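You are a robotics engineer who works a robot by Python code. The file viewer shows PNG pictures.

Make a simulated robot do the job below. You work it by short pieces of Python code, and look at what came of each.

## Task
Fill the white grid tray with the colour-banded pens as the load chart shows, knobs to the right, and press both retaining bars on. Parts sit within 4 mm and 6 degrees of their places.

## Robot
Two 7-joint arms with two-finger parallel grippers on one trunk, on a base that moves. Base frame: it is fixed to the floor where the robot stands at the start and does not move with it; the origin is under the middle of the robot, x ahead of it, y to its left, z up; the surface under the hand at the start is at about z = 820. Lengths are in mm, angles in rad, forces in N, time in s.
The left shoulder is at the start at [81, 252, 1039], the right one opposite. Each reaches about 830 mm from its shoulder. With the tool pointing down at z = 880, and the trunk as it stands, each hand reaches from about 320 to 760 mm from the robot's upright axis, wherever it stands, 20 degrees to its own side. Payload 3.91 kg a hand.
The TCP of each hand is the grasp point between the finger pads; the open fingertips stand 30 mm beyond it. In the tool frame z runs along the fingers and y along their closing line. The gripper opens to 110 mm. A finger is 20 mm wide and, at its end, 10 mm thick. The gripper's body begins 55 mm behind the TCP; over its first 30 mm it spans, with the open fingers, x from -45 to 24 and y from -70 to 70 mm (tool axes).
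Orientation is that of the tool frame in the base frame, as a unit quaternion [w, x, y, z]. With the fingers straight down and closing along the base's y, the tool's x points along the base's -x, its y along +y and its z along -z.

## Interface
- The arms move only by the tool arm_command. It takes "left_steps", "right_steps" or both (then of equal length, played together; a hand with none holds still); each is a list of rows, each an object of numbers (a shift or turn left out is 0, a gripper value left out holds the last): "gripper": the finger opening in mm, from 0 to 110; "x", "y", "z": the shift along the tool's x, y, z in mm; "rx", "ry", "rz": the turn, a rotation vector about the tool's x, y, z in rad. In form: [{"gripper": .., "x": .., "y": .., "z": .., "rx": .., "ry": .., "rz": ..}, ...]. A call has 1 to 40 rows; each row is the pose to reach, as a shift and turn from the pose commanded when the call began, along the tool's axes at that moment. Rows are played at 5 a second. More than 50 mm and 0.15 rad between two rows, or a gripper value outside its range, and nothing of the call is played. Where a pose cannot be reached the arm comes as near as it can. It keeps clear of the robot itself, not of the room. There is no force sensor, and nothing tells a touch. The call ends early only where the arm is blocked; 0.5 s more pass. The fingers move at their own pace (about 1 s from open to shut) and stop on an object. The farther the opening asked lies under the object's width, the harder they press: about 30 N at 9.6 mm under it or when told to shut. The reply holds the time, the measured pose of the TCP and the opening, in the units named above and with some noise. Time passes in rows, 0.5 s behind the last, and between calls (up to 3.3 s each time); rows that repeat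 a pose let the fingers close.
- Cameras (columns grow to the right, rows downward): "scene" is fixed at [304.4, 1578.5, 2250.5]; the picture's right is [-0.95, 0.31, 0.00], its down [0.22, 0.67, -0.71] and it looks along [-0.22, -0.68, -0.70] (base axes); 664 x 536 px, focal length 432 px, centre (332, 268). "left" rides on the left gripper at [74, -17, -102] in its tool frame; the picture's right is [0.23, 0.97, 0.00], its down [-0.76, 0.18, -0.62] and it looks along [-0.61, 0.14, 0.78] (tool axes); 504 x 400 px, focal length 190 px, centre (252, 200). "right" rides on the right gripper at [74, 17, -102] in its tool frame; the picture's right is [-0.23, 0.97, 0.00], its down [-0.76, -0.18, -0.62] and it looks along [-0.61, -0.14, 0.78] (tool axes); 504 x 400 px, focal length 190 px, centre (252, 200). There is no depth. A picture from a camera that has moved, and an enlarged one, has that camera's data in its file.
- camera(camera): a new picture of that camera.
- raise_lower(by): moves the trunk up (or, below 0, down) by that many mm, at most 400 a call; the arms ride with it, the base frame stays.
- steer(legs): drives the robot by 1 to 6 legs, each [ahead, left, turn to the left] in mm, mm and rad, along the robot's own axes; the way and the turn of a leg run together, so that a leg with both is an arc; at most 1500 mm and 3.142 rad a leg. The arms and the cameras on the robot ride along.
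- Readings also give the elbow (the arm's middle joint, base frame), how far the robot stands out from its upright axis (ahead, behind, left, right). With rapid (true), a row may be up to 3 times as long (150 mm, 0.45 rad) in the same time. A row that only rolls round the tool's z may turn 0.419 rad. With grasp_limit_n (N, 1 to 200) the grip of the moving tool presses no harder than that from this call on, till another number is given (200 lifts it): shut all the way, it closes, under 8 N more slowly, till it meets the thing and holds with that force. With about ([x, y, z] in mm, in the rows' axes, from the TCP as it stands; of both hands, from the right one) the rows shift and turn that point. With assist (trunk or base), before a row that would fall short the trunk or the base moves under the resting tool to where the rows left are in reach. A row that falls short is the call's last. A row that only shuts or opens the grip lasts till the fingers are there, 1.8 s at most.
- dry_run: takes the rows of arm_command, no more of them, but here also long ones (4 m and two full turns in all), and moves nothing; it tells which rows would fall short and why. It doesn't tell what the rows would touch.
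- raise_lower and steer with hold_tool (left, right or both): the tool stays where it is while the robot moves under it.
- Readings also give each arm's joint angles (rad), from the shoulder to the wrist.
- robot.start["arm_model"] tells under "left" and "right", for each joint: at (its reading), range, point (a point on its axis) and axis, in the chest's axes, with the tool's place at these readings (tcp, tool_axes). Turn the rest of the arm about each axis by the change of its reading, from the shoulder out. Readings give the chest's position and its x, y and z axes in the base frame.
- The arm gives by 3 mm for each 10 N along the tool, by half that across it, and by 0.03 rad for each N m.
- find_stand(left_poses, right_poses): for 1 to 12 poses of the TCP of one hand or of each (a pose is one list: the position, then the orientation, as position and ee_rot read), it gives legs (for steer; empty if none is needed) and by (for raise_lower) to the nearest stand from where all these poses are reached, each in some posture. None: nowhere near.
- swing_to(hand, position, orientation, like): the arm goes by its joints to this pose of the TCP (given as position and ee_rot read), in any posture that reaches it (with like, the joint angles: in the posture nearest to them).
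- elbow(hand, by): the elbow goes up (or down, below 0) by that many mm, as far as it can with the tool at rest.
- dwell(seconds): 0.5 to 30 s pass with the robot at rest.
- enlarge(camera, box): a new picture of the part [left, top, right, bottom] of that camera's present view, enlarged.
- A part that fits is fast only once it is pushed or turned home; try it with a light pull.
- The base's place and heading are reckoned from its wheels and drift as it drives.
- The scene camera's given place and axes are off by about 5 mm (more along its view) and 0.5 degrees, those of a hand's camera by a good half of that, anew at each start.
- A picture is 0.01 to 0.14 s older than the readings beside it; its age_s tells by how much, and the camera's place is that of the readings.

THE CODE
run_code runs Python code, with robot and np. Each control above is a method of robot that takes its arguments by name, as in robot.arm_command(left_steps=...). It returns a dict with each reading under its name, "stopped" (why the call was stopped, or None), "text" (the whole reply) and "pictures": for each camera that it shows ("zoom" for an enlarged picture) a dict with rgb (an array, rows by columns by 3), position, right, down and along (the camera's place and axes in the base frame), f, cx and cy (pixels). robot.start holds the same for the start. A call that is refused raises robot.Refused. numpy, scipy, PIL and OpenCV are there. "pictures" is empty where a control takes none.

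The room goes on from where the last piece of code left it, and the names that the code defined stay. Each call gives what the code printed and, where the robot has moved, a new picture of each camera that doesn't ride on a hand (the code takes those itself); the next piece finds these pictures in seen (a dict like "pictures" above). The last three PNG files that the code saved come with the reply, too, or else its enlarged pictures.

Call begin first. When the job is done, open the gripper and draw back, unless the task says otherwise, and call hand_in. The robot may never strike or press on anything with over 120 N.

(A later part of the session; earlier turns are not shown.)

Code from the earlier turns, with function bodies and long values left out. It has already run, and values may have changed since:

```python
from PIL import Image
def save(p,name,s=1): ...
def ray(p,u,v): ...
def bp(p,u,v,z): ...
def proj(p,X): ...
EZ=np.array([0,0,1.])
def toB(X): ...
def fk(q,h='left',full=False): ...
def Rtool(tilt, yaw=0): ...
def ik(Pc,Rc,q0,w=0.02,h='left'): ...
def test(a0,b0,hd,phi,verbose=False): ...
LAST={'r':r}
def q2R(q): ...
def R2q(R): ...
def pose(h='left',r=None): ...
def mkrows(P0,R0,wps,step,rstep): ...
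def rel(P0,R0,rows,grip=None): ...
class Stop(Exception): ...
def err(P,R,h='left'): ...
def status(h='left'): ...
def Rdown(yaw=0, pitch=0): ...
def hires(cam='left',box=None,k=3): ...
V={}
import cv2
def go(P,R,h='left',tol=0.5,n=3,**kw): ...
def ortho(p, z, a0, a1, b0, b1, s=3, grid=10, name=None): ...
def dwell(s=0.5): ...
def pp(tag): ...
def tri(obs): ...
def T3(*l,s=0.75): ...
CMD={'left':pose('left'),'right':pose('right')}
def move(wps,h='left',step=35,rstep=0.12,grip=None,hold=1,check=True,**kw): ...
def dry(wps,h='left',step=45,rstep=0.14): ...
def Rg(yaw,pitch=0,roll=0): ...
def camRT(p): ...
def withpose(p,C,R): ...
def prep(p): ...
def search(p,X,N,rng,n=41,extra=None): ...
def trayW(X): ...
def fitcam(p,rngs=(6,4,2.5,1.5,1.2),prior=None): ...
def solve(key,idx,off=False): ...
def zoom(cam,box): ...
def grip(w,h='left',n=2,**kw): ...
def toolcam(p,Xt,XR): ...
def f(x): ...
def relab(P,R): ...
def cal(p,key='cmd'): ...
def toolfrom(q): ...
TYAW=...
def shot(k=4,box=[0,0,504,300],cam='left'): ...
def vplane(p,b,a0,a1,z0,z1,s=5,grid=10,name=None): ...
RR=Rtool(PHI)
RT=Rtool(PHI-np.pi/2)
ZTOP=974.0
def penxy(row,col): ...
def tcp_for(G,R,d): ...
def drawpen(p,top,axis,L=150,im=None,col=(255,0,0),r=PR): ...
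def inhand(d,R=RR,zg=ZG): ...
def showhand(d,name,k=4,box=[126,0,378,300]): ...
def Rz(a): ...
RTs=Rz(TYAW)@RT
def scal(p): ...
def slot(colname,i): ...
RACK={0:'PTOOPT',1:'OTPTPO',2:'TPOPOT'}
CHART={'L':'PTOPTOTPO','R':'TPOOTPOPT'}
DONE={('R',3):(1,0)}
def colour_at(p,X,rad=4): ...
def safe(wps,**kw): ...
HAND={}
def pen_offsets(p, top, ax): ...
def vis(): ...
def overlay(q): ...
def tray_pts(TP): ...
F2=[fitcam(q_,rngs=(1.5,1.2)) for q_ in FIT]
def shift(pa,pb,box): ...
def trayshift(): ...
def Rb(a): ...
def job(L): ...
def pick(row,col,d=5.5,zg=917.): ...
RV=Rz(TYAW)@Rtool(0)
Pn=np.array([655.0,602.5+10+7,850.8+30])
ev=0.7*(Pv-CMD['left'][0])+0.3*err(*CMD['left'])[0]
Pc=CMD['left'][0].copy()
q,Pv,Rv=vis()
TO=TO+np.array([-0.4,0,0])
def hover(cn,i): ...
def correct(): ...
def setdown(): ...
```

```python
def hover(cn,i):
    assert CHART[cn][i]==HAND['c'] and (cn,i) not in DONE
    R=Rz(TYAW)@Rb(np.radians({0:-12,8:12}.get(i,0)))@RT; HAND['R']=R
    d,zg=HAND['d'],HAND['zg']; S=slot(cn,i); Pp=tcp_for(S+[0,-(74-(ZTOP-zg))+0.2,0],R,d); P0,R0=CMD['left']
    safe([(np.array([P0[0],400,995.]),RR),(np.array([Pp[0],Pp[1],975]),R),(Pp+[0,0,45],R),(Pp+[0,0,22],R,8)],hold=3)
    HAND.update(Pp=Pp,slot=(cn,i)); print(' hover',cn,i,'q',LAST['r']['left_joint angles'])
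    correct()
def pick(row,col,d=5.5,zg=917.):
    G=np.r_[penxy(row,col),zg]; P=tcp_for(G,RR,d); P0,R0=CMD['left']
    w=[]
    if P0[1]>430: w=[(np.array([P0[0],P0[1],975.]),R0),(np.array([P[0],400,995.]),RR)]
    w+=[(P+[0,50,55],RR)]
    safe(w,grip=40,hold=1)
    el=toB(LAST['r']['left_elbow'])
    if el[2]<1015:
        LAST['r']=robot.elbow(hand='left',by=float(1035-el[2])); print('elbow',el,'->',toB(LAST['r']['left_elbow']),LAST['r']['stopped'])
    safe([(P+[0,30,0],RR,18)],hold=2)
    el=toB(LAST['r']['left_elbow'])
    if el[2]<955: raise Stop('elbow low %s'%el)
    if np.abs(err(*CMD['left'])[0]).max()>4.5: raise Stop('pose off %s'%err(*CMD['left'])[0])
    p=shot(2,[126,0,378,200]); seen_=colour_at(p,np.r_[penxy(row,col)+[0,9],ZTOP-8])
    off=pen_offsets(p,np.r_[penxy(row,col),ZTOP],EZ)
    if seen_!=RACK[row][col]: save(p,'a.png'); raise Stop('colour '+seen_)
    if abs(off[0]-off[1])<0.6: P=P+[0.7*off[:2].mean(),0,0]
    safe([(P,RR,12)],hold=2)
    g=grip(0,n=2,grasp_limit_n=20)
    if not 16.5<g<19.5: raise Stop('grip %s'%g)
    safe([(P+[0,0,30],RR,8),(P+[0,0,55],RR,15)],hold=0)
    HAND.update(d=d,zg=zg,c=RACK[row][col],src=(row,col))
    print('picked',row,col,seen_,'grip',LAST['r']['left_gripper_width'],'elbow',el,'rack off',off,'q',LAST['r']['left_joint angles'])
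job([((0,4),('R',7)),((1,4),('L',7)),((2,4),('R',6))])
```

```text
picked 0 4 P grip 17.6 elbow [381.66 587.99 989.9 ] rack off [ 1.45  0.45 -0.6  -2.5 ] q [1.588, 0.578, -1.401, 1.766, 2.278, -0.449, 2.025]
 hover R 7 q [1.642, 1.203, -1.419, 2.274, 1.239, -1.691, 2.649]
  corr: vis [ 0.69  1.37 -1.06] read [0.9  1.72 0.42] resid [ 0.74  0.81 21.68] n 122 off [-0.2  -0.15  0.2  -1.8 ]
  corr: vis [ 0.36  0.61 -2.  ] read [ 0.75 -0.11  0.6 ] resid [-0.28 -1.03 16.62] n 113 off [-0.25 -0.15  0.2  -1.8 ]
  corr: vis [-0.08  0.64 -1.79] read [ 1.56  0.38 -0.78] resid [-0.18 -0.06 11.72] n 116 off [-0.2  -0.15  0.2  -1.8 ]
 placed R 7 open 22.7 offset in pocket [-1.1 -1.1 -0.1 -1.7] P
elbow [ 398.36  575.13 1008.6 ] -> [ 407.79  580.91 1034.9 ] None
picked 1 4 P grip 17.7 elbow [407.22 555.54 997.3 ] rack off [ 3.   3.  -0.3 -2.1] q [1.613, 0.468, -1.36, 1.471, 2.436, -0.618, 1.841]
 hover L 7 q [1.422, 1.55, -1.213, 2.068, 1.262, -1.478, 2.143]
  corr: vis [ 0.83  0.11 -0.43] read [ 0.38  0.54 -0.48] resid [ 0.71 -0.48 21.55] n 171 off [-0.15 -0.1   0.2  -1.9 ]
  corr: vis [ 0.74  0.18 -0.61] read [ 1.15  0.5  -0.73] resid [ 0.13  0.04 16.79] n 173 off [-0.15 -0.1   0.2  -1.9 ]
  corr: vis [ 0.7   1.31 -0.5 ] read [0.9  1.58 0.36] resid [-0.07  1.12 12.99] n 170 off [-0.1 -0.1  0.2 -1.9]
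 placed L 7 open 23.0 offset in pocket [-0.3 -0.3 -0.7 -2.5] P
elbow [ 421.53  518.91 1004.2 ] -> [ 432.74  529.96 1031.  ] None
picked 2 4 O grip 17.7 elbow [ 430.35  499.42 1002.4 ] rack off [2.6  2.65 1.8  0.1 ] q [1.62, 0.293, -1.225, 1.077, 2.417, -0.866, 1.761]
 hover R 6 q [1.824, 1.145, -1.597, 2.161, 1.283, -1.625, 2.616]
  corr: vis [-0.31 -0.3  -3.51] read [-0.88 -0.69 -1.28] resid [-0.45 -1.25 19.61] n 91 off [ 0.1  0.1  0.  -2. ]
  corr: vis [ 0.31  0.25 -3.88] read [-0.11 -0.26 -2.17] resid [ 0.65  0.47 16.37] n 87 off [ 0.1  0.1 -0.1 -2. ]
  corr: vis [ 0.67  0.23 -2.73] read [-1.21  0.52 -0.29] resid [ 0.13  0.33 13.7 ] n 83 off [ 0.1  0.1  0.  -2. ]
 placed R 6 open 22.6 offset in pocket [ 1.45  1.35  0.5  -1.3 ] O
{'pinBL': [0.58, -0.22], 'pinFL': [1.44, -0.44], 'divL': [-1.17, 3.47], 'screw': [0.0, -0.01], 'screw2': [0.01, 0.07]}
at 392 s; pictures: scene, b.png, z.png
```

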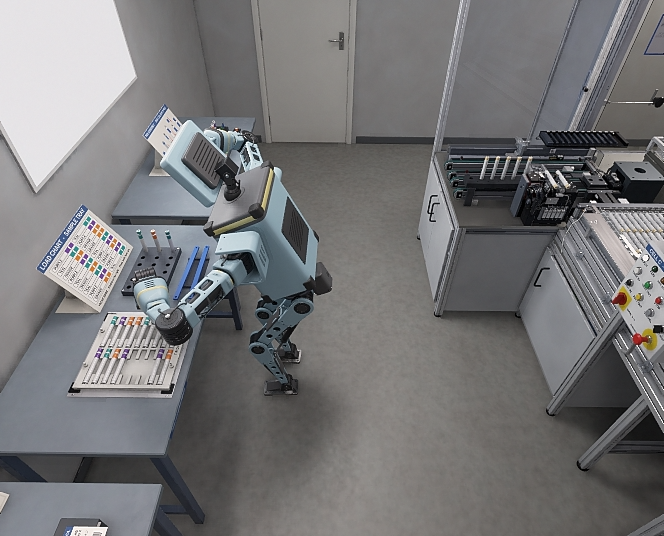

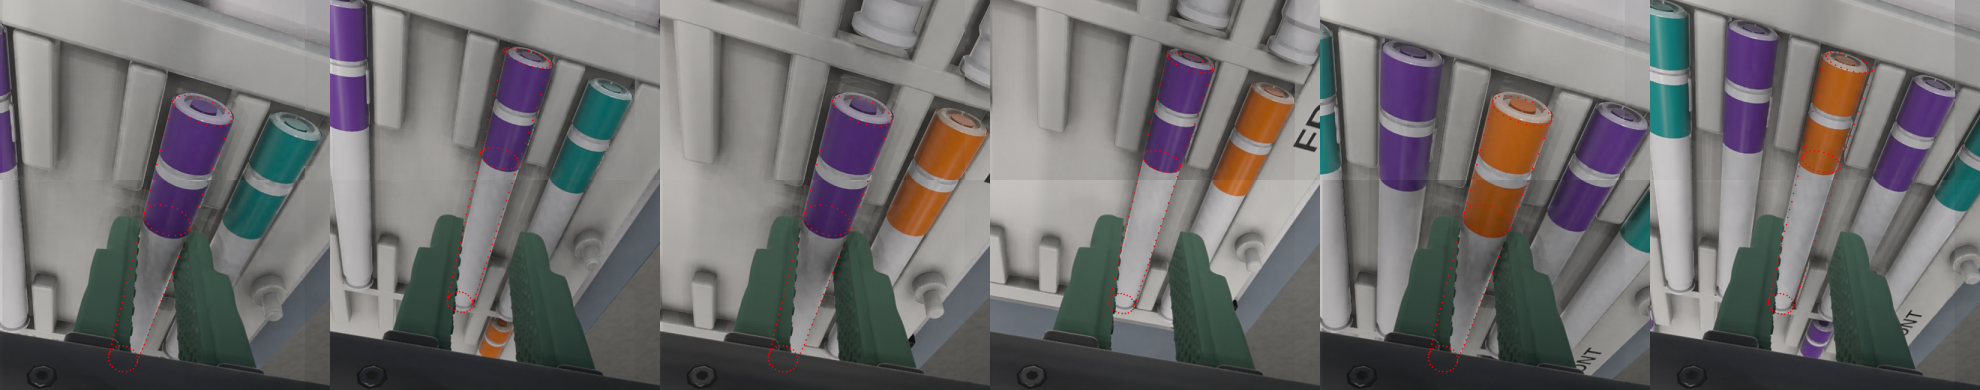

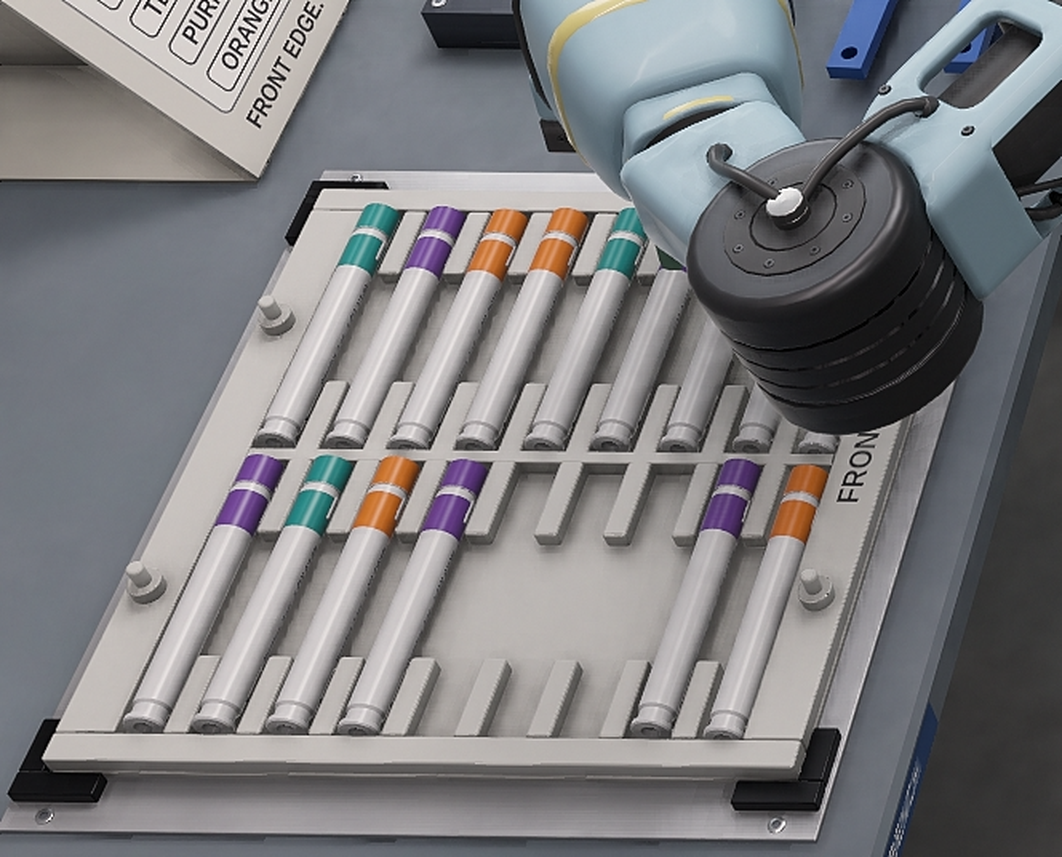

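```python
TO[0]=550.2
_penxy=penxy
def penxy(row,col): return _penxy(row,col)+np.array([1.5 if col==5 else 0,0])
job([((0,5),('L',4)),((1,5),('L',5)),((2,5),('L',6))])
```

```text
picked 0 5 T grip 17.4 elbow [399.57 551.96 981.2 ] rack off [ 0.5  0.3 -0.9 -2.5] q [1.599, 0.443, -1.419, 1.684, 2.196, -0.41, 2.098]
 hover L 4 q [1.611, 1.267, -1.3, 1.709, 1.248, -1.562, 2.03]
  corr: vis [ 0.17  0.4  -0.3 ] read [1.66 1.04 1.12] resid [ 0.54  1.11 22.41] n 168 off [ 0.15  0.1  -1.8   2.6 ]
  corr: vis [-0.69 -0.31 -0.29] read [0.13 0.17 0.04] resid [-1.02 -0.75 16.46] n 166 off [ 0.1  0.1 -1.8  2.6]
  corr: vis [-0.59 -0.14 -1.66] read [-1.16 -0.59 -0.64] resid [-0.45 -0.22 11.21] n 151 off [ 0.1  0.1 -1.8  2.6]
 placed L 4 open 23.6 offset in pocket [-0.45 -0.2   1.9  -0.5 ] T
elbow [ 417.78  536.86 1004.7 ] -> [ 427.83  543.6  1037.2 ] None
picked 1 5 O grip 17.6 elbow [422.29 515.15 993.5 ] rack off [-0.85 -0.65  1.3  -0.8 ] q [1.625, 0.344, -1.367, 1.391, 2.386, -0.579, 1.89]
 hover L 5 q [1.665, 1.374, -1.391, 1.847, 1.271, -1.522, 2.079]
  corr: vis [-1.54  0.98 -1.47] read [-1.79  1.76  0.02] resid [-1.61  1.18 21.28] n 147 off [-0.2 -0.2  1.1 -1.4]
  corr: vis [-0.77 -0.45 -2.11] read [ 0.19 -1.02 -0.8 ] resid [ 1.07 -1.77 16.27] n 156 off [-0.2 -0.2  1.1 -1.4]
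  corr: vis [-1.01 -0.39 -2.01] read [-1.35 -0.08 -1.06] resid [-0.35 -0.07 12.05] n 157 off [-0.2 -0.2  1.1 -1.4]
 placed L 5 open 22.7 offset in pocket [ 0.   0.  -0.1 -2.1] O
elbow [ 435.15  484.25 1014.2 ] -> [ 444.75  495.39 1031.8 ] None
picked 2 5 T grip 17.7 elbow [ 434.4   464.01 1004.1 ] rack off [ 1.85  1.8   0.   -1.5 ] q [1.616, 0.169, -1.215, 0.984, 2.374, -0.836, 1.77]
 hover L 6 q [1.557, 1.461, -1.318, 1.963, 1.264, -1.503, 2.117]
  corr: vis [-1.34  0.89 -3.55] read [-1.33  0.33 -1.08] resid [-1.33  1.5  19.69] n 114 off [ 0.   0.   1.7 -0.5]
  corr: vis [ 0.2   1.56 -2.43] read [0.58 0.41 0.71] resid [ 1.63  0.52 18.45] n 113 off [-0.05 -0.1   1.7  -0.5 ]
  corr: vis [ 1.99  0.38 -1.57] read [ 2.07  0.58 -0.46] resid [ 2.04 -0.74 13.07] n 106 off [-0.05 -0.15  1.7  -0.5 ]
 placed L 6 open 22.7 offset in pocket [ 0.15  0.55 -0.8  -2.4 ] T
{'pinBL': [0.97, -0.51], 'pinFL': [1.75, -0.2], 'screw': [-0.02, 0.0], 'screw2': [0.03, 0.07]}
at 463 s; pictures: scene, b.png, z.png
```

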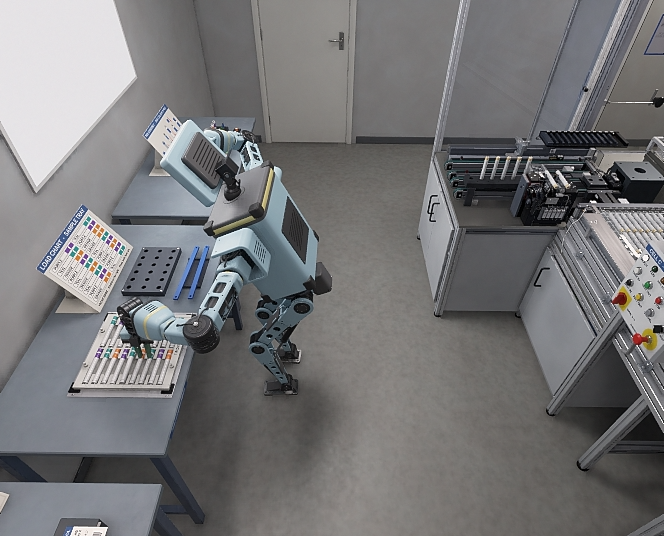

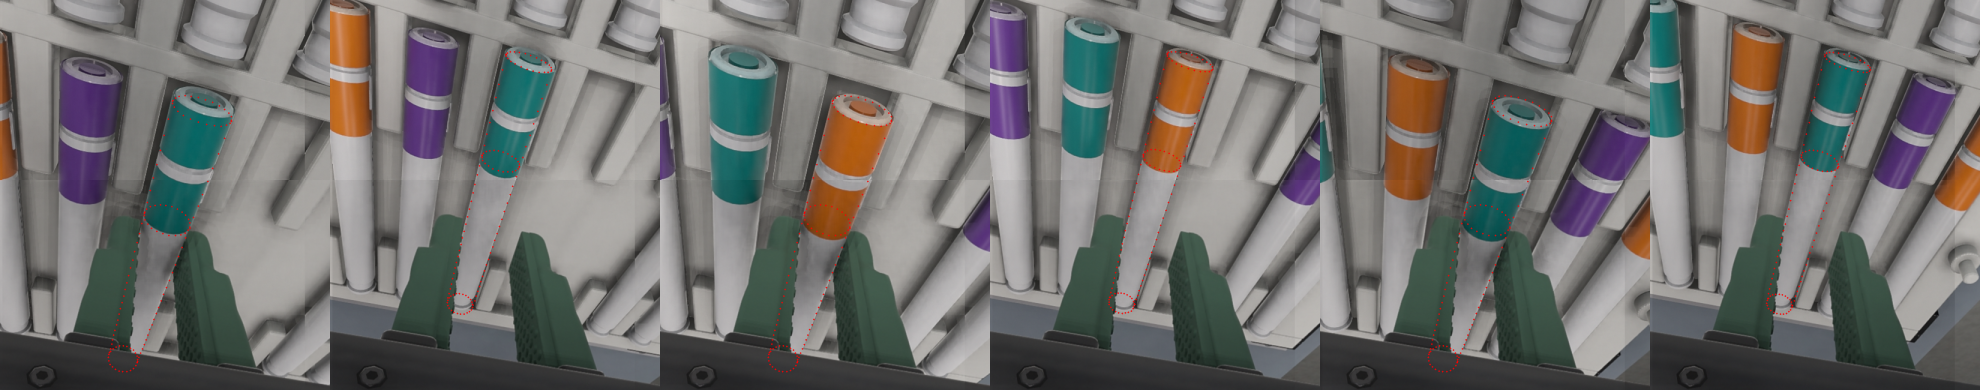

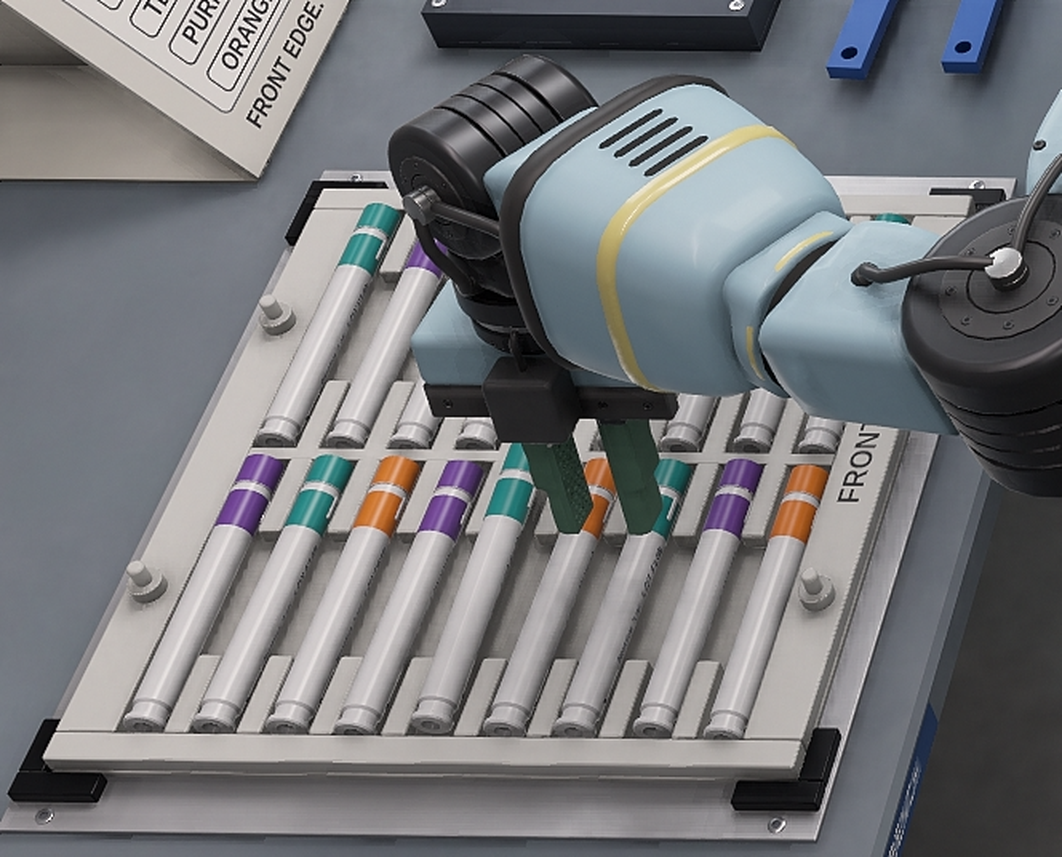

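```python
P0,R0=CMD['left']
safe([(np.array([P0[0],P0[1],925.]),R0),(np.array([535,680,925.]),RTs)],hold=3,grip=100)
p=shot(4,[0,0,504,300]); q=fitcam(p,rngs=(3,2,1.5,1.2),prior=0.15); print(q['position'],toolfrom(q)[0]-CMD['left'][0]); V['fix2']=q
Image.fromarray(ortho(q,TO[2],480,620,580,780,s=7,grid=10)).save('a.png')
save(q,'b.png',0.75)
save(zoom('scene',[100,335,160,395]),'z.png',1.5)
```

```text
[ 553.99  592.28 1006.3 ] [ 1.17  1.81 -1.84]
at 465 s; pictures: scene, a.png, b.png, z.png
```

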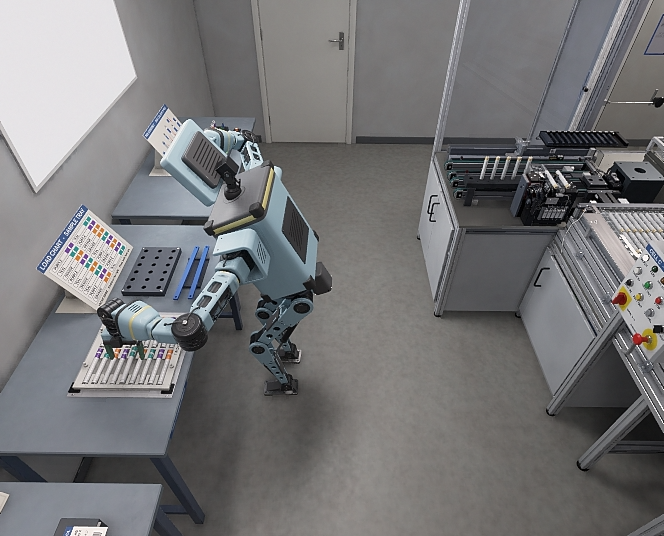

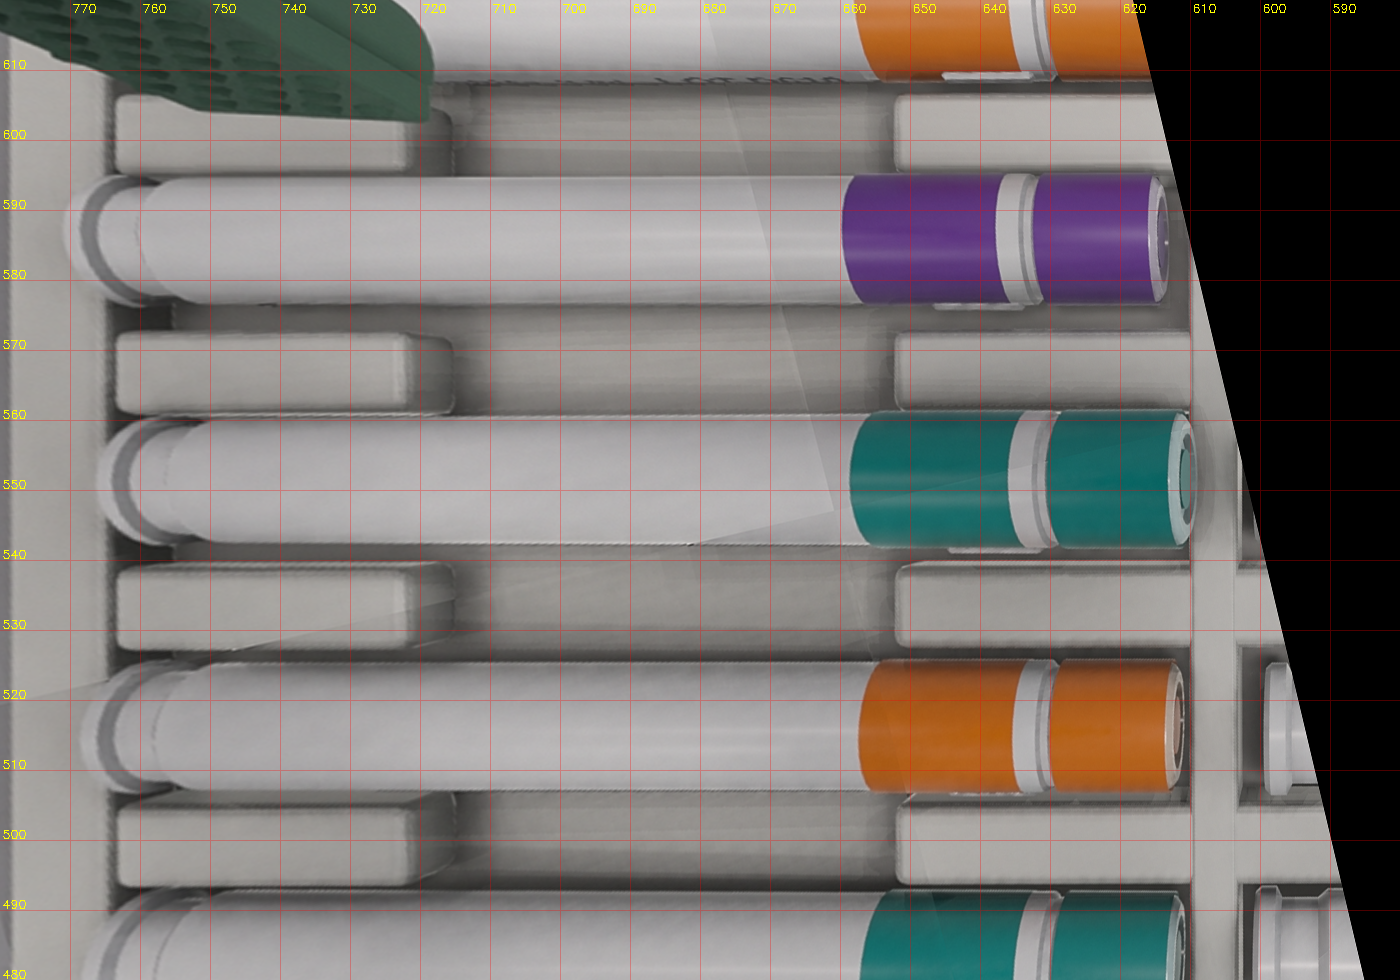

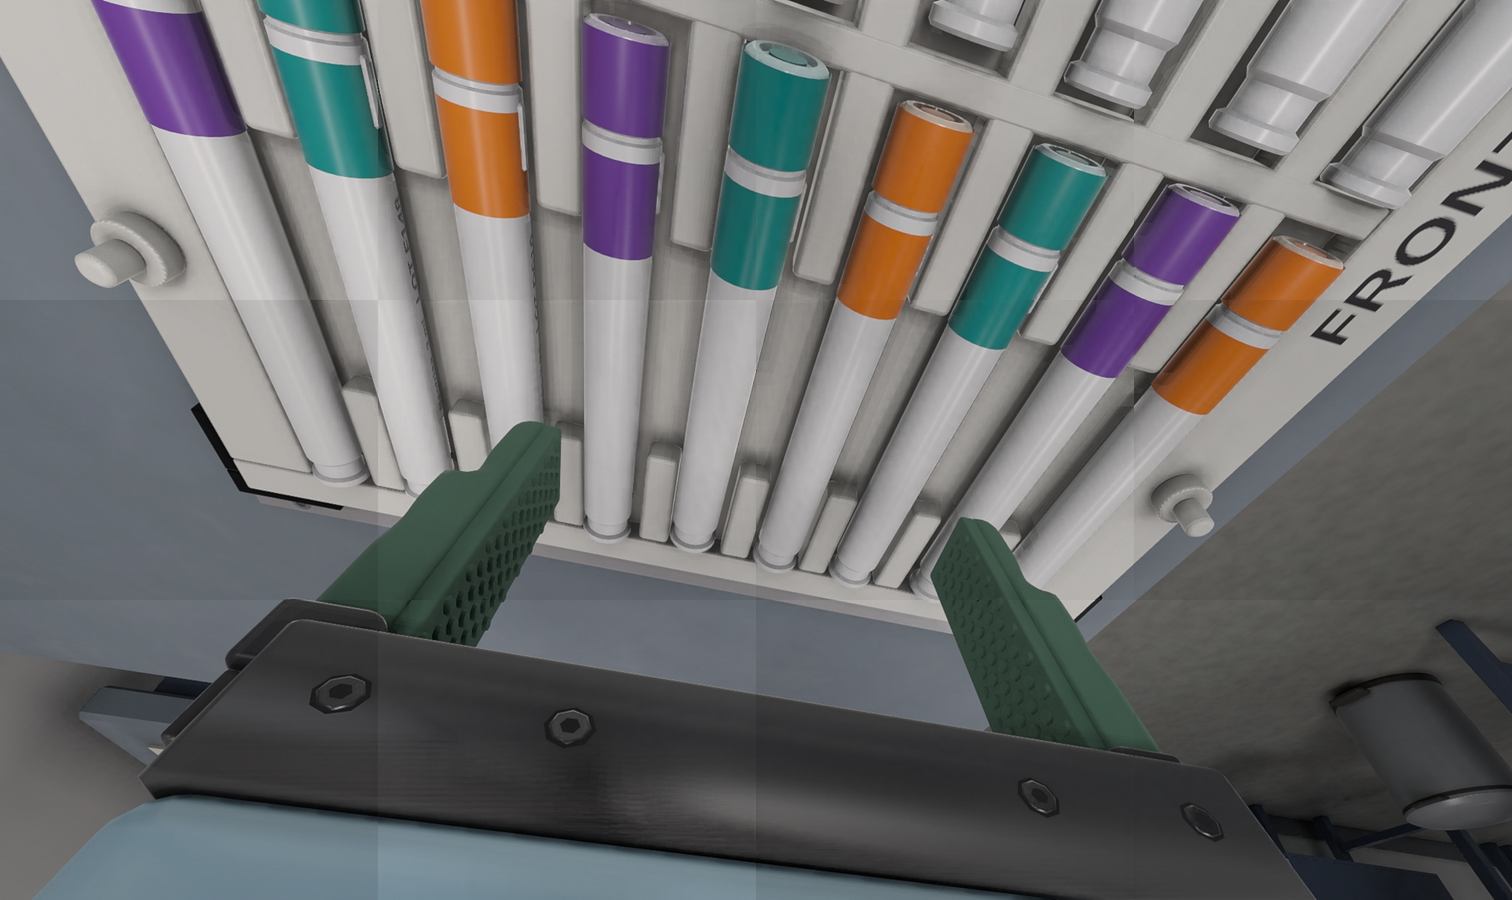

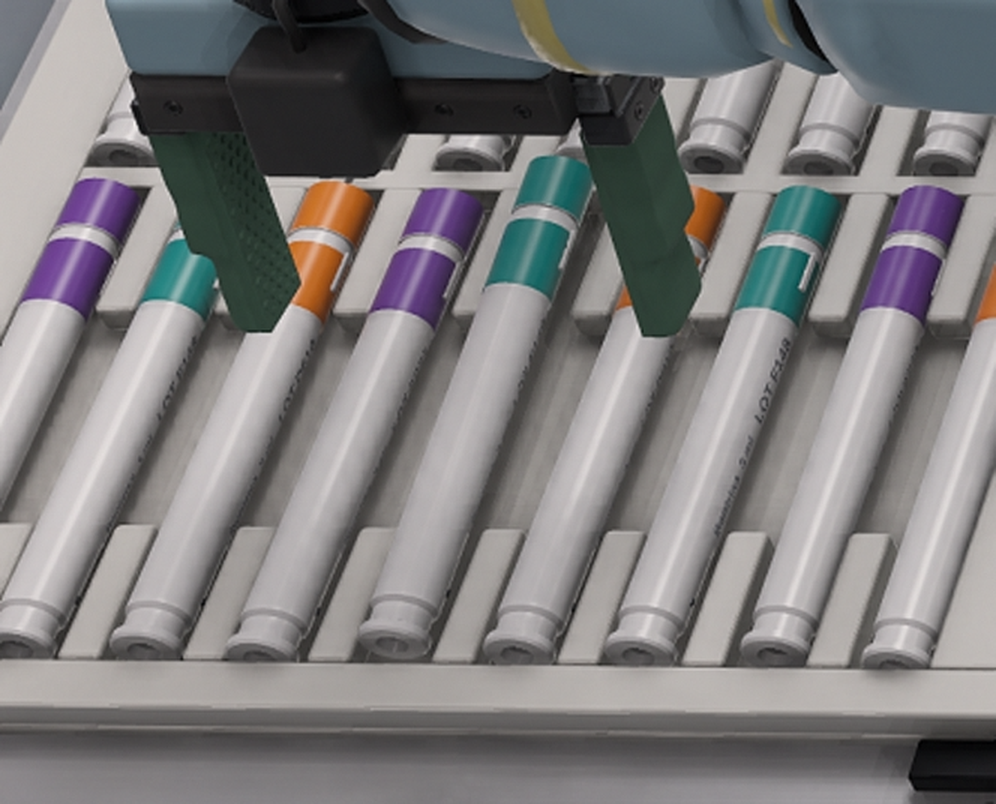

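```python
Pn=np.array([551.0,610-10-7,851.0+30])
safe([(np.array([551,Pn[1],915.]),RV)],grip=0,hold=4)
safe([(Pn+[0,0,10],RV,10)],hold=3)
q,Pv,Rv=vis(); ev=0.6*(Pv-CMD['left'][0])+0.4*err(*CMD['left'])[0]; print(Pv-CMD['left'][0],err(*CMD['left'])[0],q['fit'][1].sum())
safe([(Pn-ev*[0.7,0.7,0.7],RV,4)],hold=3)
q,Pv,Rv=vis(); e2=0.6*(Pv-Pn)+0.4*(pose()[0]-Pn); print(Pv-Pn,pose()[0]-Pn,q['fit'][1].sum())
Pc=CMD['left'][0].copy()
assert np.abs(e2).max()<2.5
safe([(Pc+[0,5,-0.5*e2[2]],RV,3),(Pc+[0,10.3-e2[1],-0.5*e2[2]],RV,1.5)],hold=3)
q,Pv,Rv=vis(); print(Pv-Pn)
safe([(Pc+[0,8,8],RV,4),(Pc+[0,8,45],RV,15)],hold=2)
safe([(np.array([560,520,1000.]),RV),(np.array([470,260,1000.]),Rg(0,0.1))],hold=3,grip=110)
p,o=trayshift(); print(o); save(p,'z.png',1.6)
V['b1']=shot(); save(V['b1'],'b1.png',0.75); status()
```

```text
[ 0.8   0.16 -1.94] [ 0.52  1.44 -0.6 ] 151
[ 0.93 -1.45  0.  ] [ 1.52 -0.86  0.8 ] 149
[-0.27 10.25 -0.57]
{'pinBL': [0.9700000286102295, -0.5], 'pinFL': [2.1700000762939453, -0.5299999713897705], 'pinFR': [1.9500000476837158, 0.30000001192092896], 'divL': None, 'screw': [-0.019999999552965164, 0.019999999552965164], 'screw2': [0.009999999776482582, 0.09000000357627869]}
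t 477.4 left P [469.57 262.05 998.3 ] grip 110.1 q [1.927, 0.525, -1.353, 2.032, 1.681, -1.77, 1.532] elbow [ 440.24  561.63 1130.8 ] chest [ 115.28  172.   1159.8 ]
at 477 s; pictures: scene, z.png, b1.png
```

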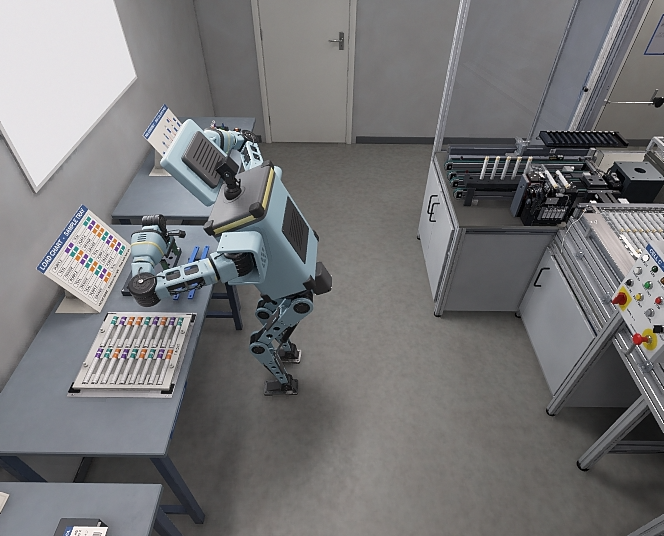

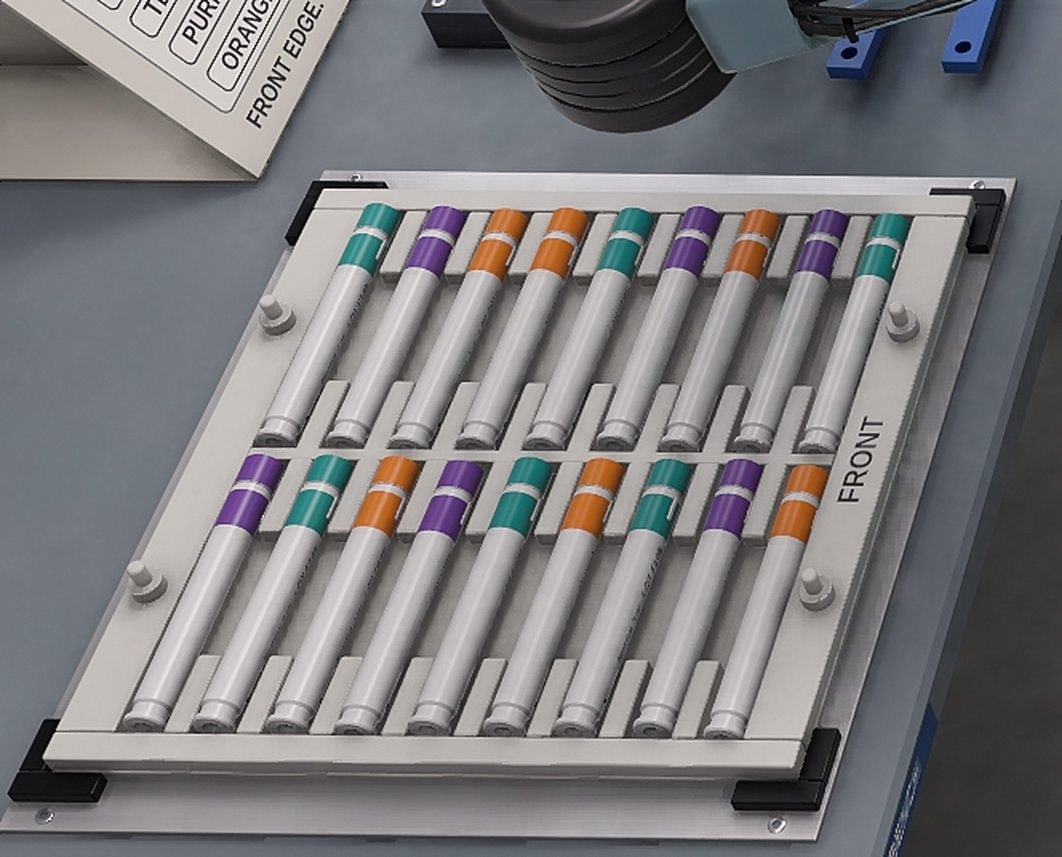

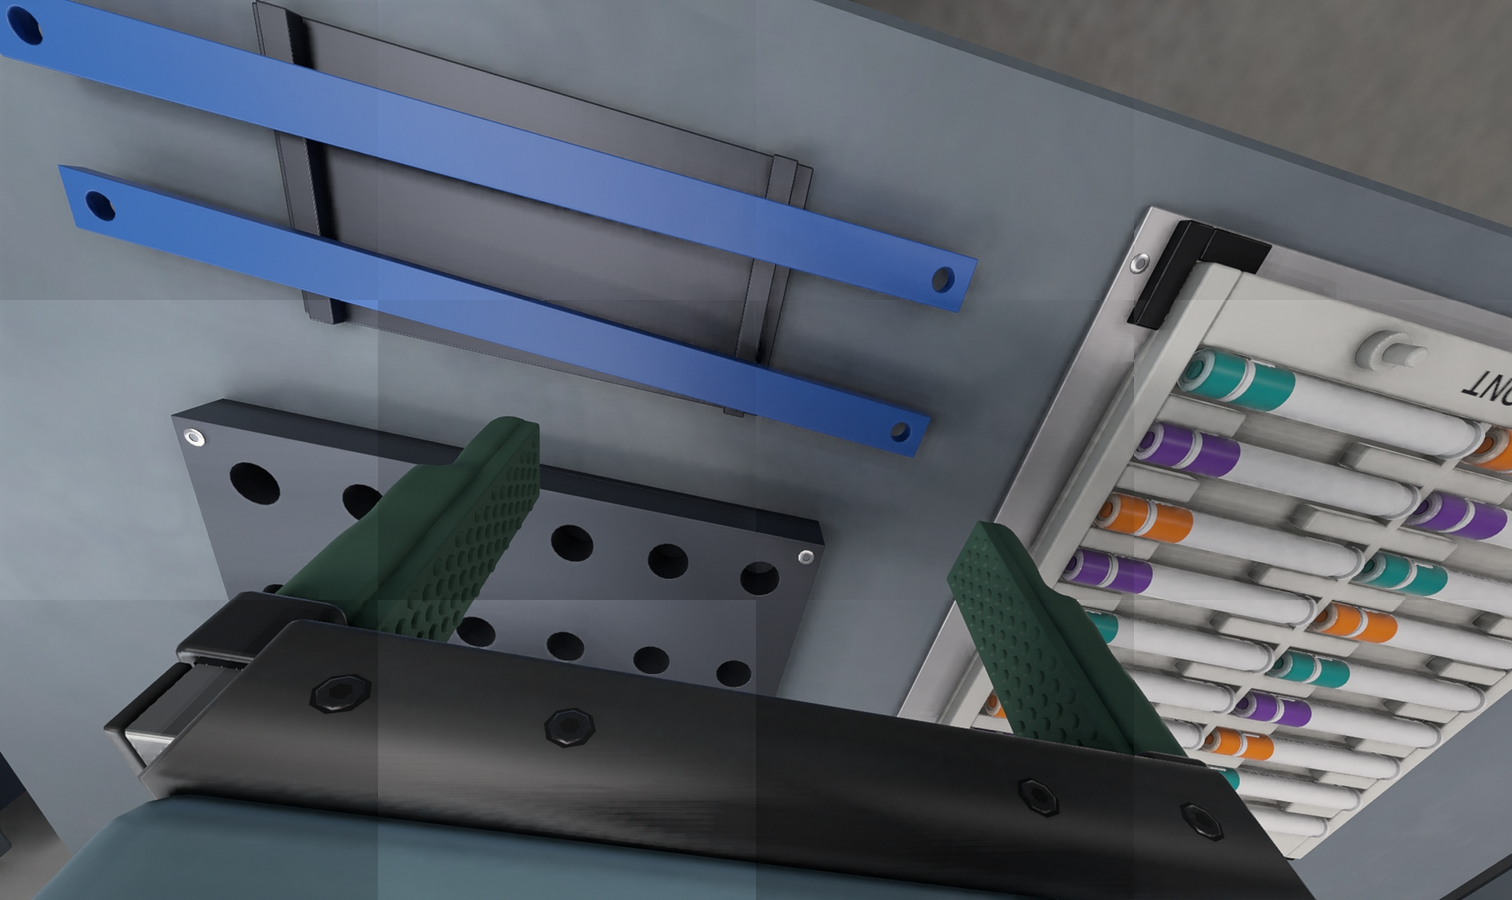

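```python
for nm,(P,R) in dict(b2=((470,170,1010),Rg(0,0.1)),b3=((430,150,960),Rg(0,-0.1)),b4=((430,380,930),Rg(np.pi/2,0.0)),b5=((440,200,950),Rtool(np.radians(35)))).items():
    if nm=='b4': safe([(np.array([430,380,960.]),R)])
    if nm=='b5': safe([(np.array([440,330,960.]),Rg(np.pi/2,0.0))])
    print(nm,safe([(np.array(P,float),R)],hold=3),LAST['r']['left_joint angles'],toB(LAST['r']['left_elbow'])); V[nm]=shot()
save(V['b3'],'b3.png',0.75);save(V['b4'],'b4.png',0.75);save(V['b5'],'b5.png',0.75)
```

```text
b2 (array([-1.71,  2.99,  1.5 ]), array([0.08, 0.1 , 0.09])) [2.021, 0.264, -1.412, 1.855, 1.717, -1.717, 1.623] [ 465.79  478.2  1152.7 ]
b3 (array([-1.75,  1.69, -0.3 ]), array([-0.25,  0.22,  0.19])) [1.979, 0.202, -1.546, 2.051, 1.452, -1.625, 1.861] [ 471.2   456.05 1138.6 ]
b4 (array([2.22, 0.66, 1.6 ]), array([-0.09,  0.07,  0.04])) [1.869, 0.972, -1.494, 2.368, 1.473, -1.595, 2.974] [ 351.19  676.18 1117.6 ]
b5 (array([ 0.65,  1.97, -0.9 ]), array([ 0.22, -0.07, -0.  ])) [2.674, 0.387, -2.449, 2.271, 1.859, -0.162, 3.021] [ 406.33  529.86 1319.6 ]
at 489 s; pictures: scene, b3.png, b4.png, b5.png
```

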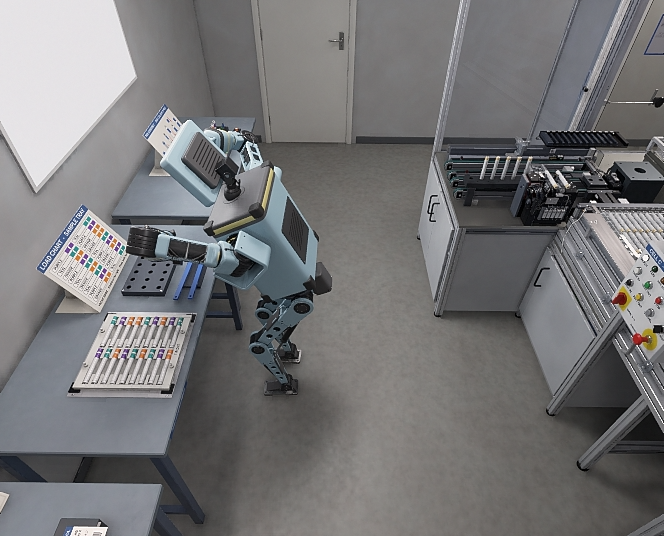

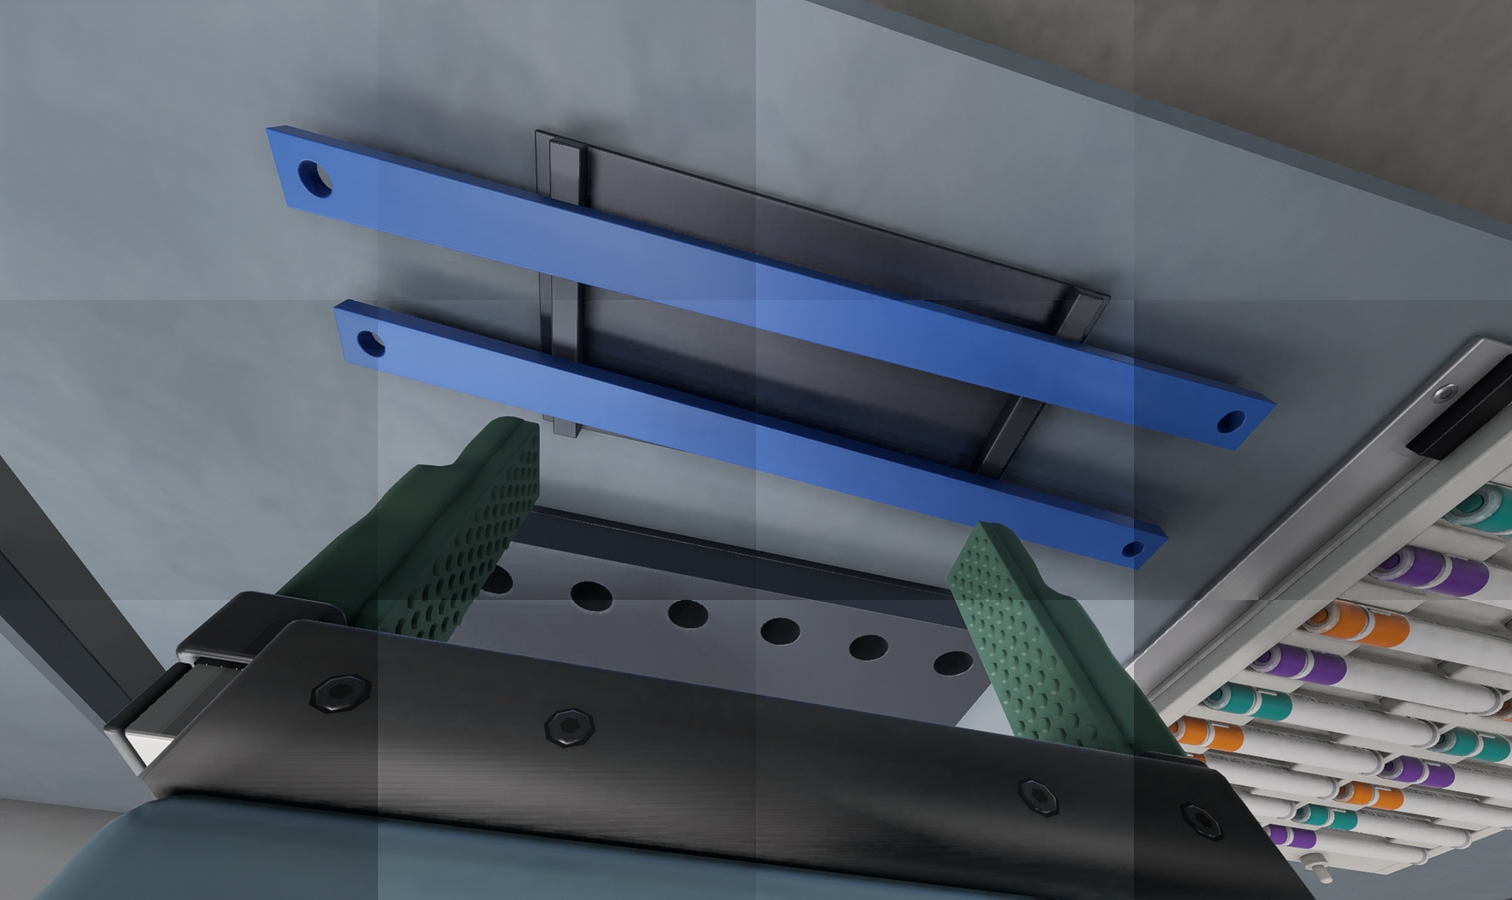

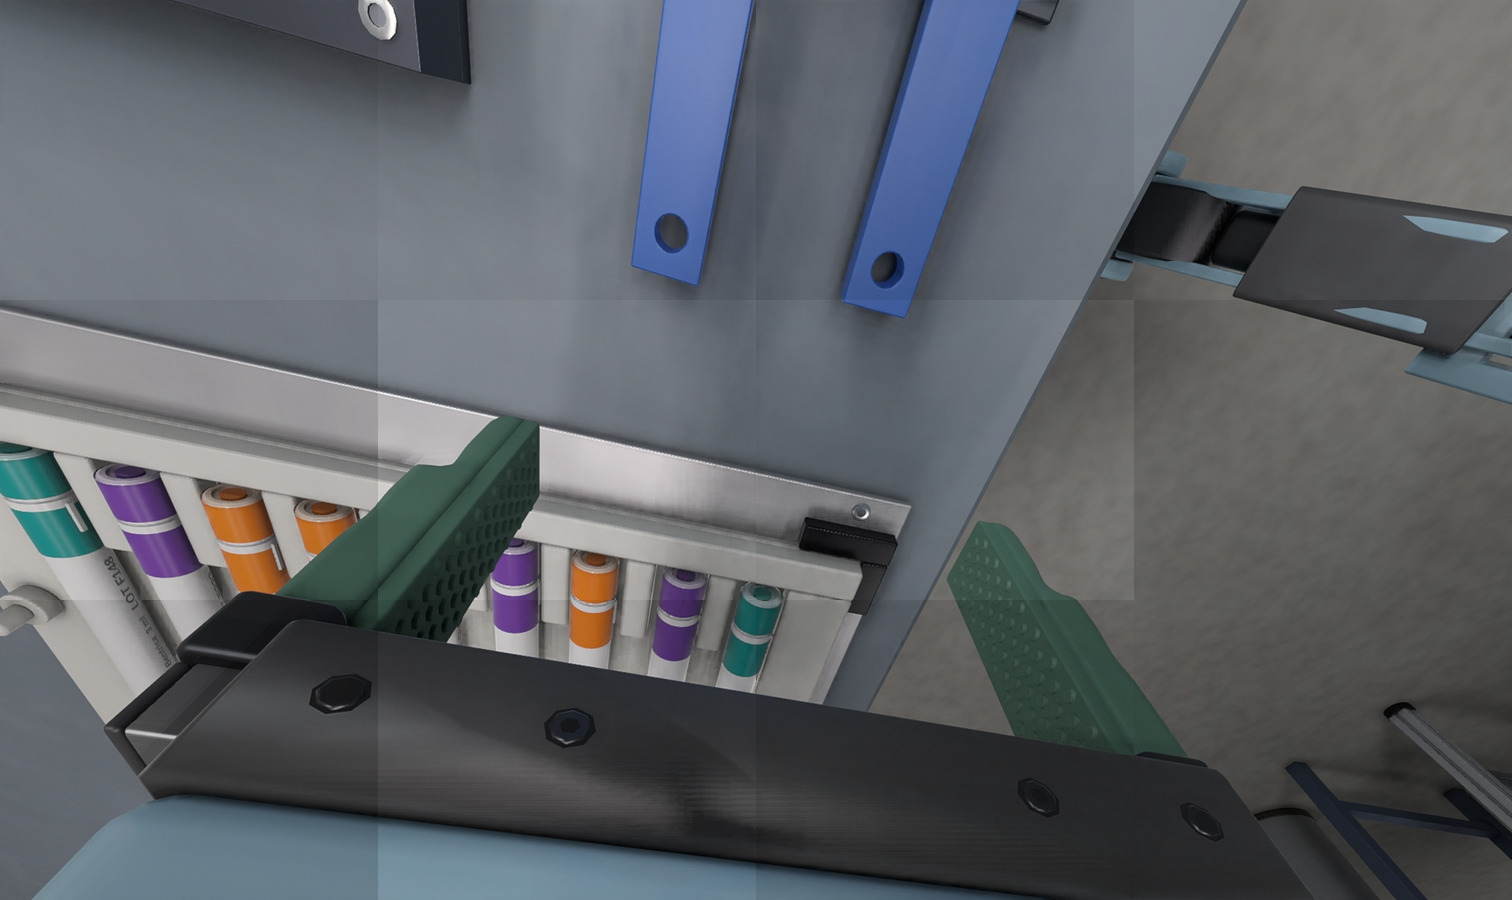

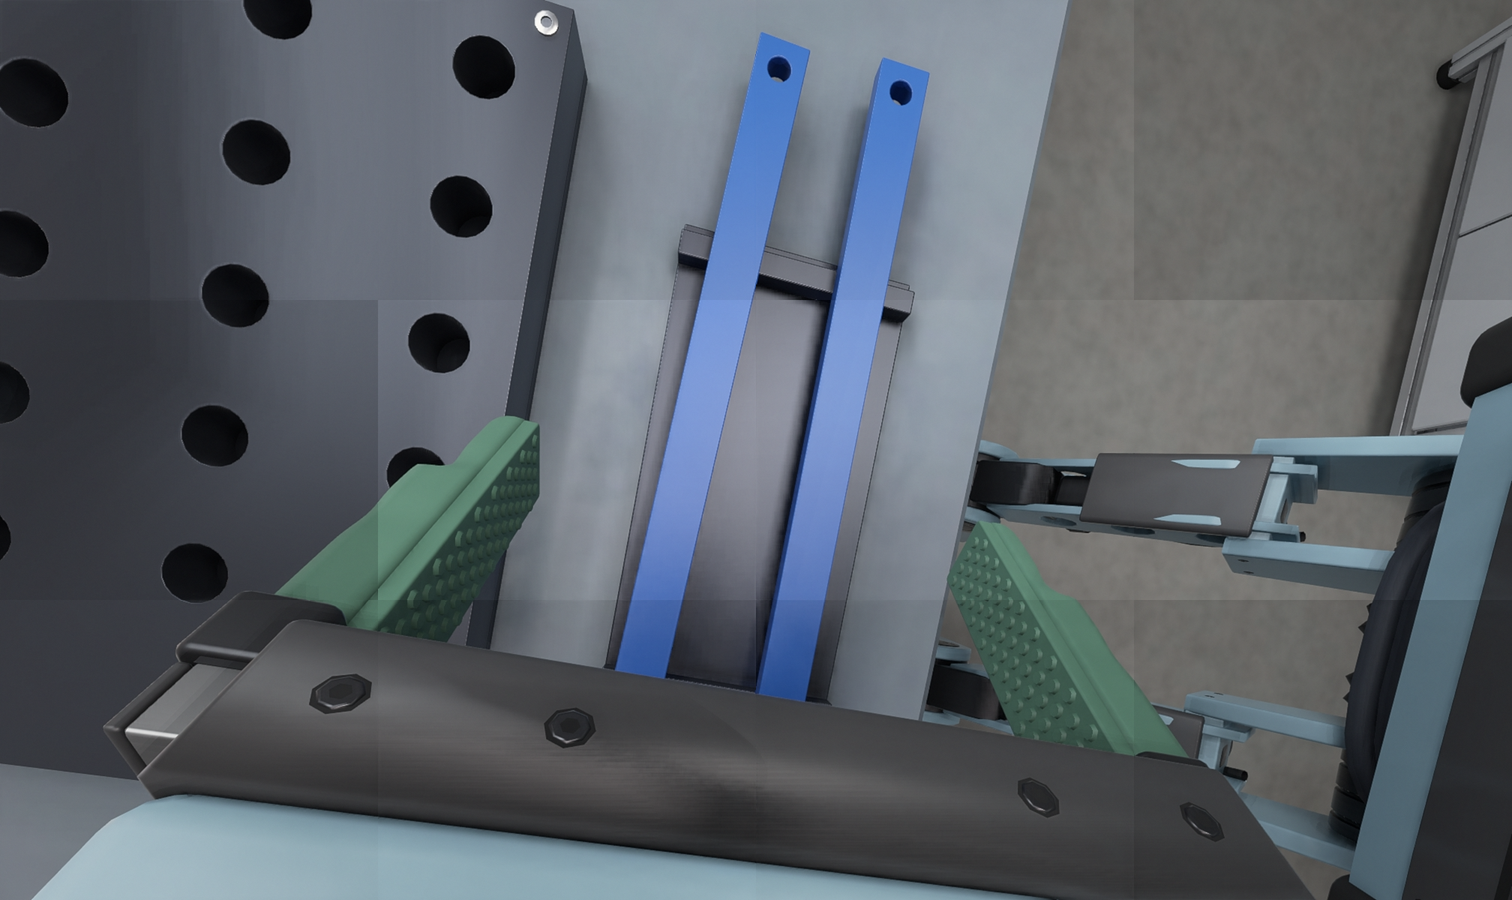

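```python
H={}
H['bL']=T3(('b1',900,432),('b3',1133,549),('b4',671,233),('r1',1038,213))
H['fL']=T3(('b1',943,279),('b3',1231,422),('b4',887,269),('r1',1080,63))
H['bR']=T3(('b1',100,205),('b3',371,343),('b5',779,69),('r2',1126,141))
H['fR']=T3(('b1',25,26),('b3',315,179),('b5',900,92),('r2',1215,155))
for k_,v in H.items(): print(k_,*v)
print('len',np.linalg.norm(H['bL'][0]-H['bR'][0]),np.linalg.norm(H['fL'][0]-H['fR'][0]))
zt=np.mean([v[0][2] for v in H.values()]); print(zt)
a=ortho(V['b4'],zt,385,485,300,355,s=10,grid=5)
Image.fromarray(a).save('a.png')
# bar thickness from the side view
for nm,top_,bot_ in [('b3',(267,128),(287,125)),('b3',(334,308),(348,299))]:
    A=bp(V[nm],top_[0]/.75,top_[1]/.75,zt); o,d=ray(V[nm],bot_[0]/.75,bot_[1]/.75); t=((A-o)[:2]@d[:2])/(d[:2]@d[:2]); print(A,o+t*d)
# pins from earlier close views
ims=[]
for q_ in F2[:12]:
    for su in (-1,1):
        for sv in (-1,1):
            X=np.array([550.95+su*163,606.76+sv*80.5,848.]); u,v=proj(q_,X); dist=np.linalg.norm(X-q_['position'])
            if 70<u<1440 and 70<v<560 and not q_['bad'][int(v),int(u)] and dist<260:
                ims.append(cv2.resize(q_['rgb'][int(v)-70:int(v)+70,int(u)-70:int(u)+70],None,fx=2.5,fy=2.5,interpolation=cv2.INTER_CUBIC))
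print(len(ims)); Image.fromarray(np.hstack(ims[:4])).save('b.png')
```

```text
bL [468.82 330.97 845.34] [1.56 1.94 2.57 0.8 ]
fL [407.45 325.69 845.05] [1.67 1.47 1.88 0.72]
bR [455.83   9.53 844.46] [0.8  0.27 0.36 0.74]
fR [407.94   4.41 845.28] [0.64 0.37 0.17 0.29]
len 321.7063809879401 321.2766949825215
845.0315350037245
[398.3   -5.29 845.03] [398.31  -5.29 835.8 ]
[446.15   0.19 845.03] [445.99   0.08 835.82]
5
at 489 s; pictures: a.png, b.png
```

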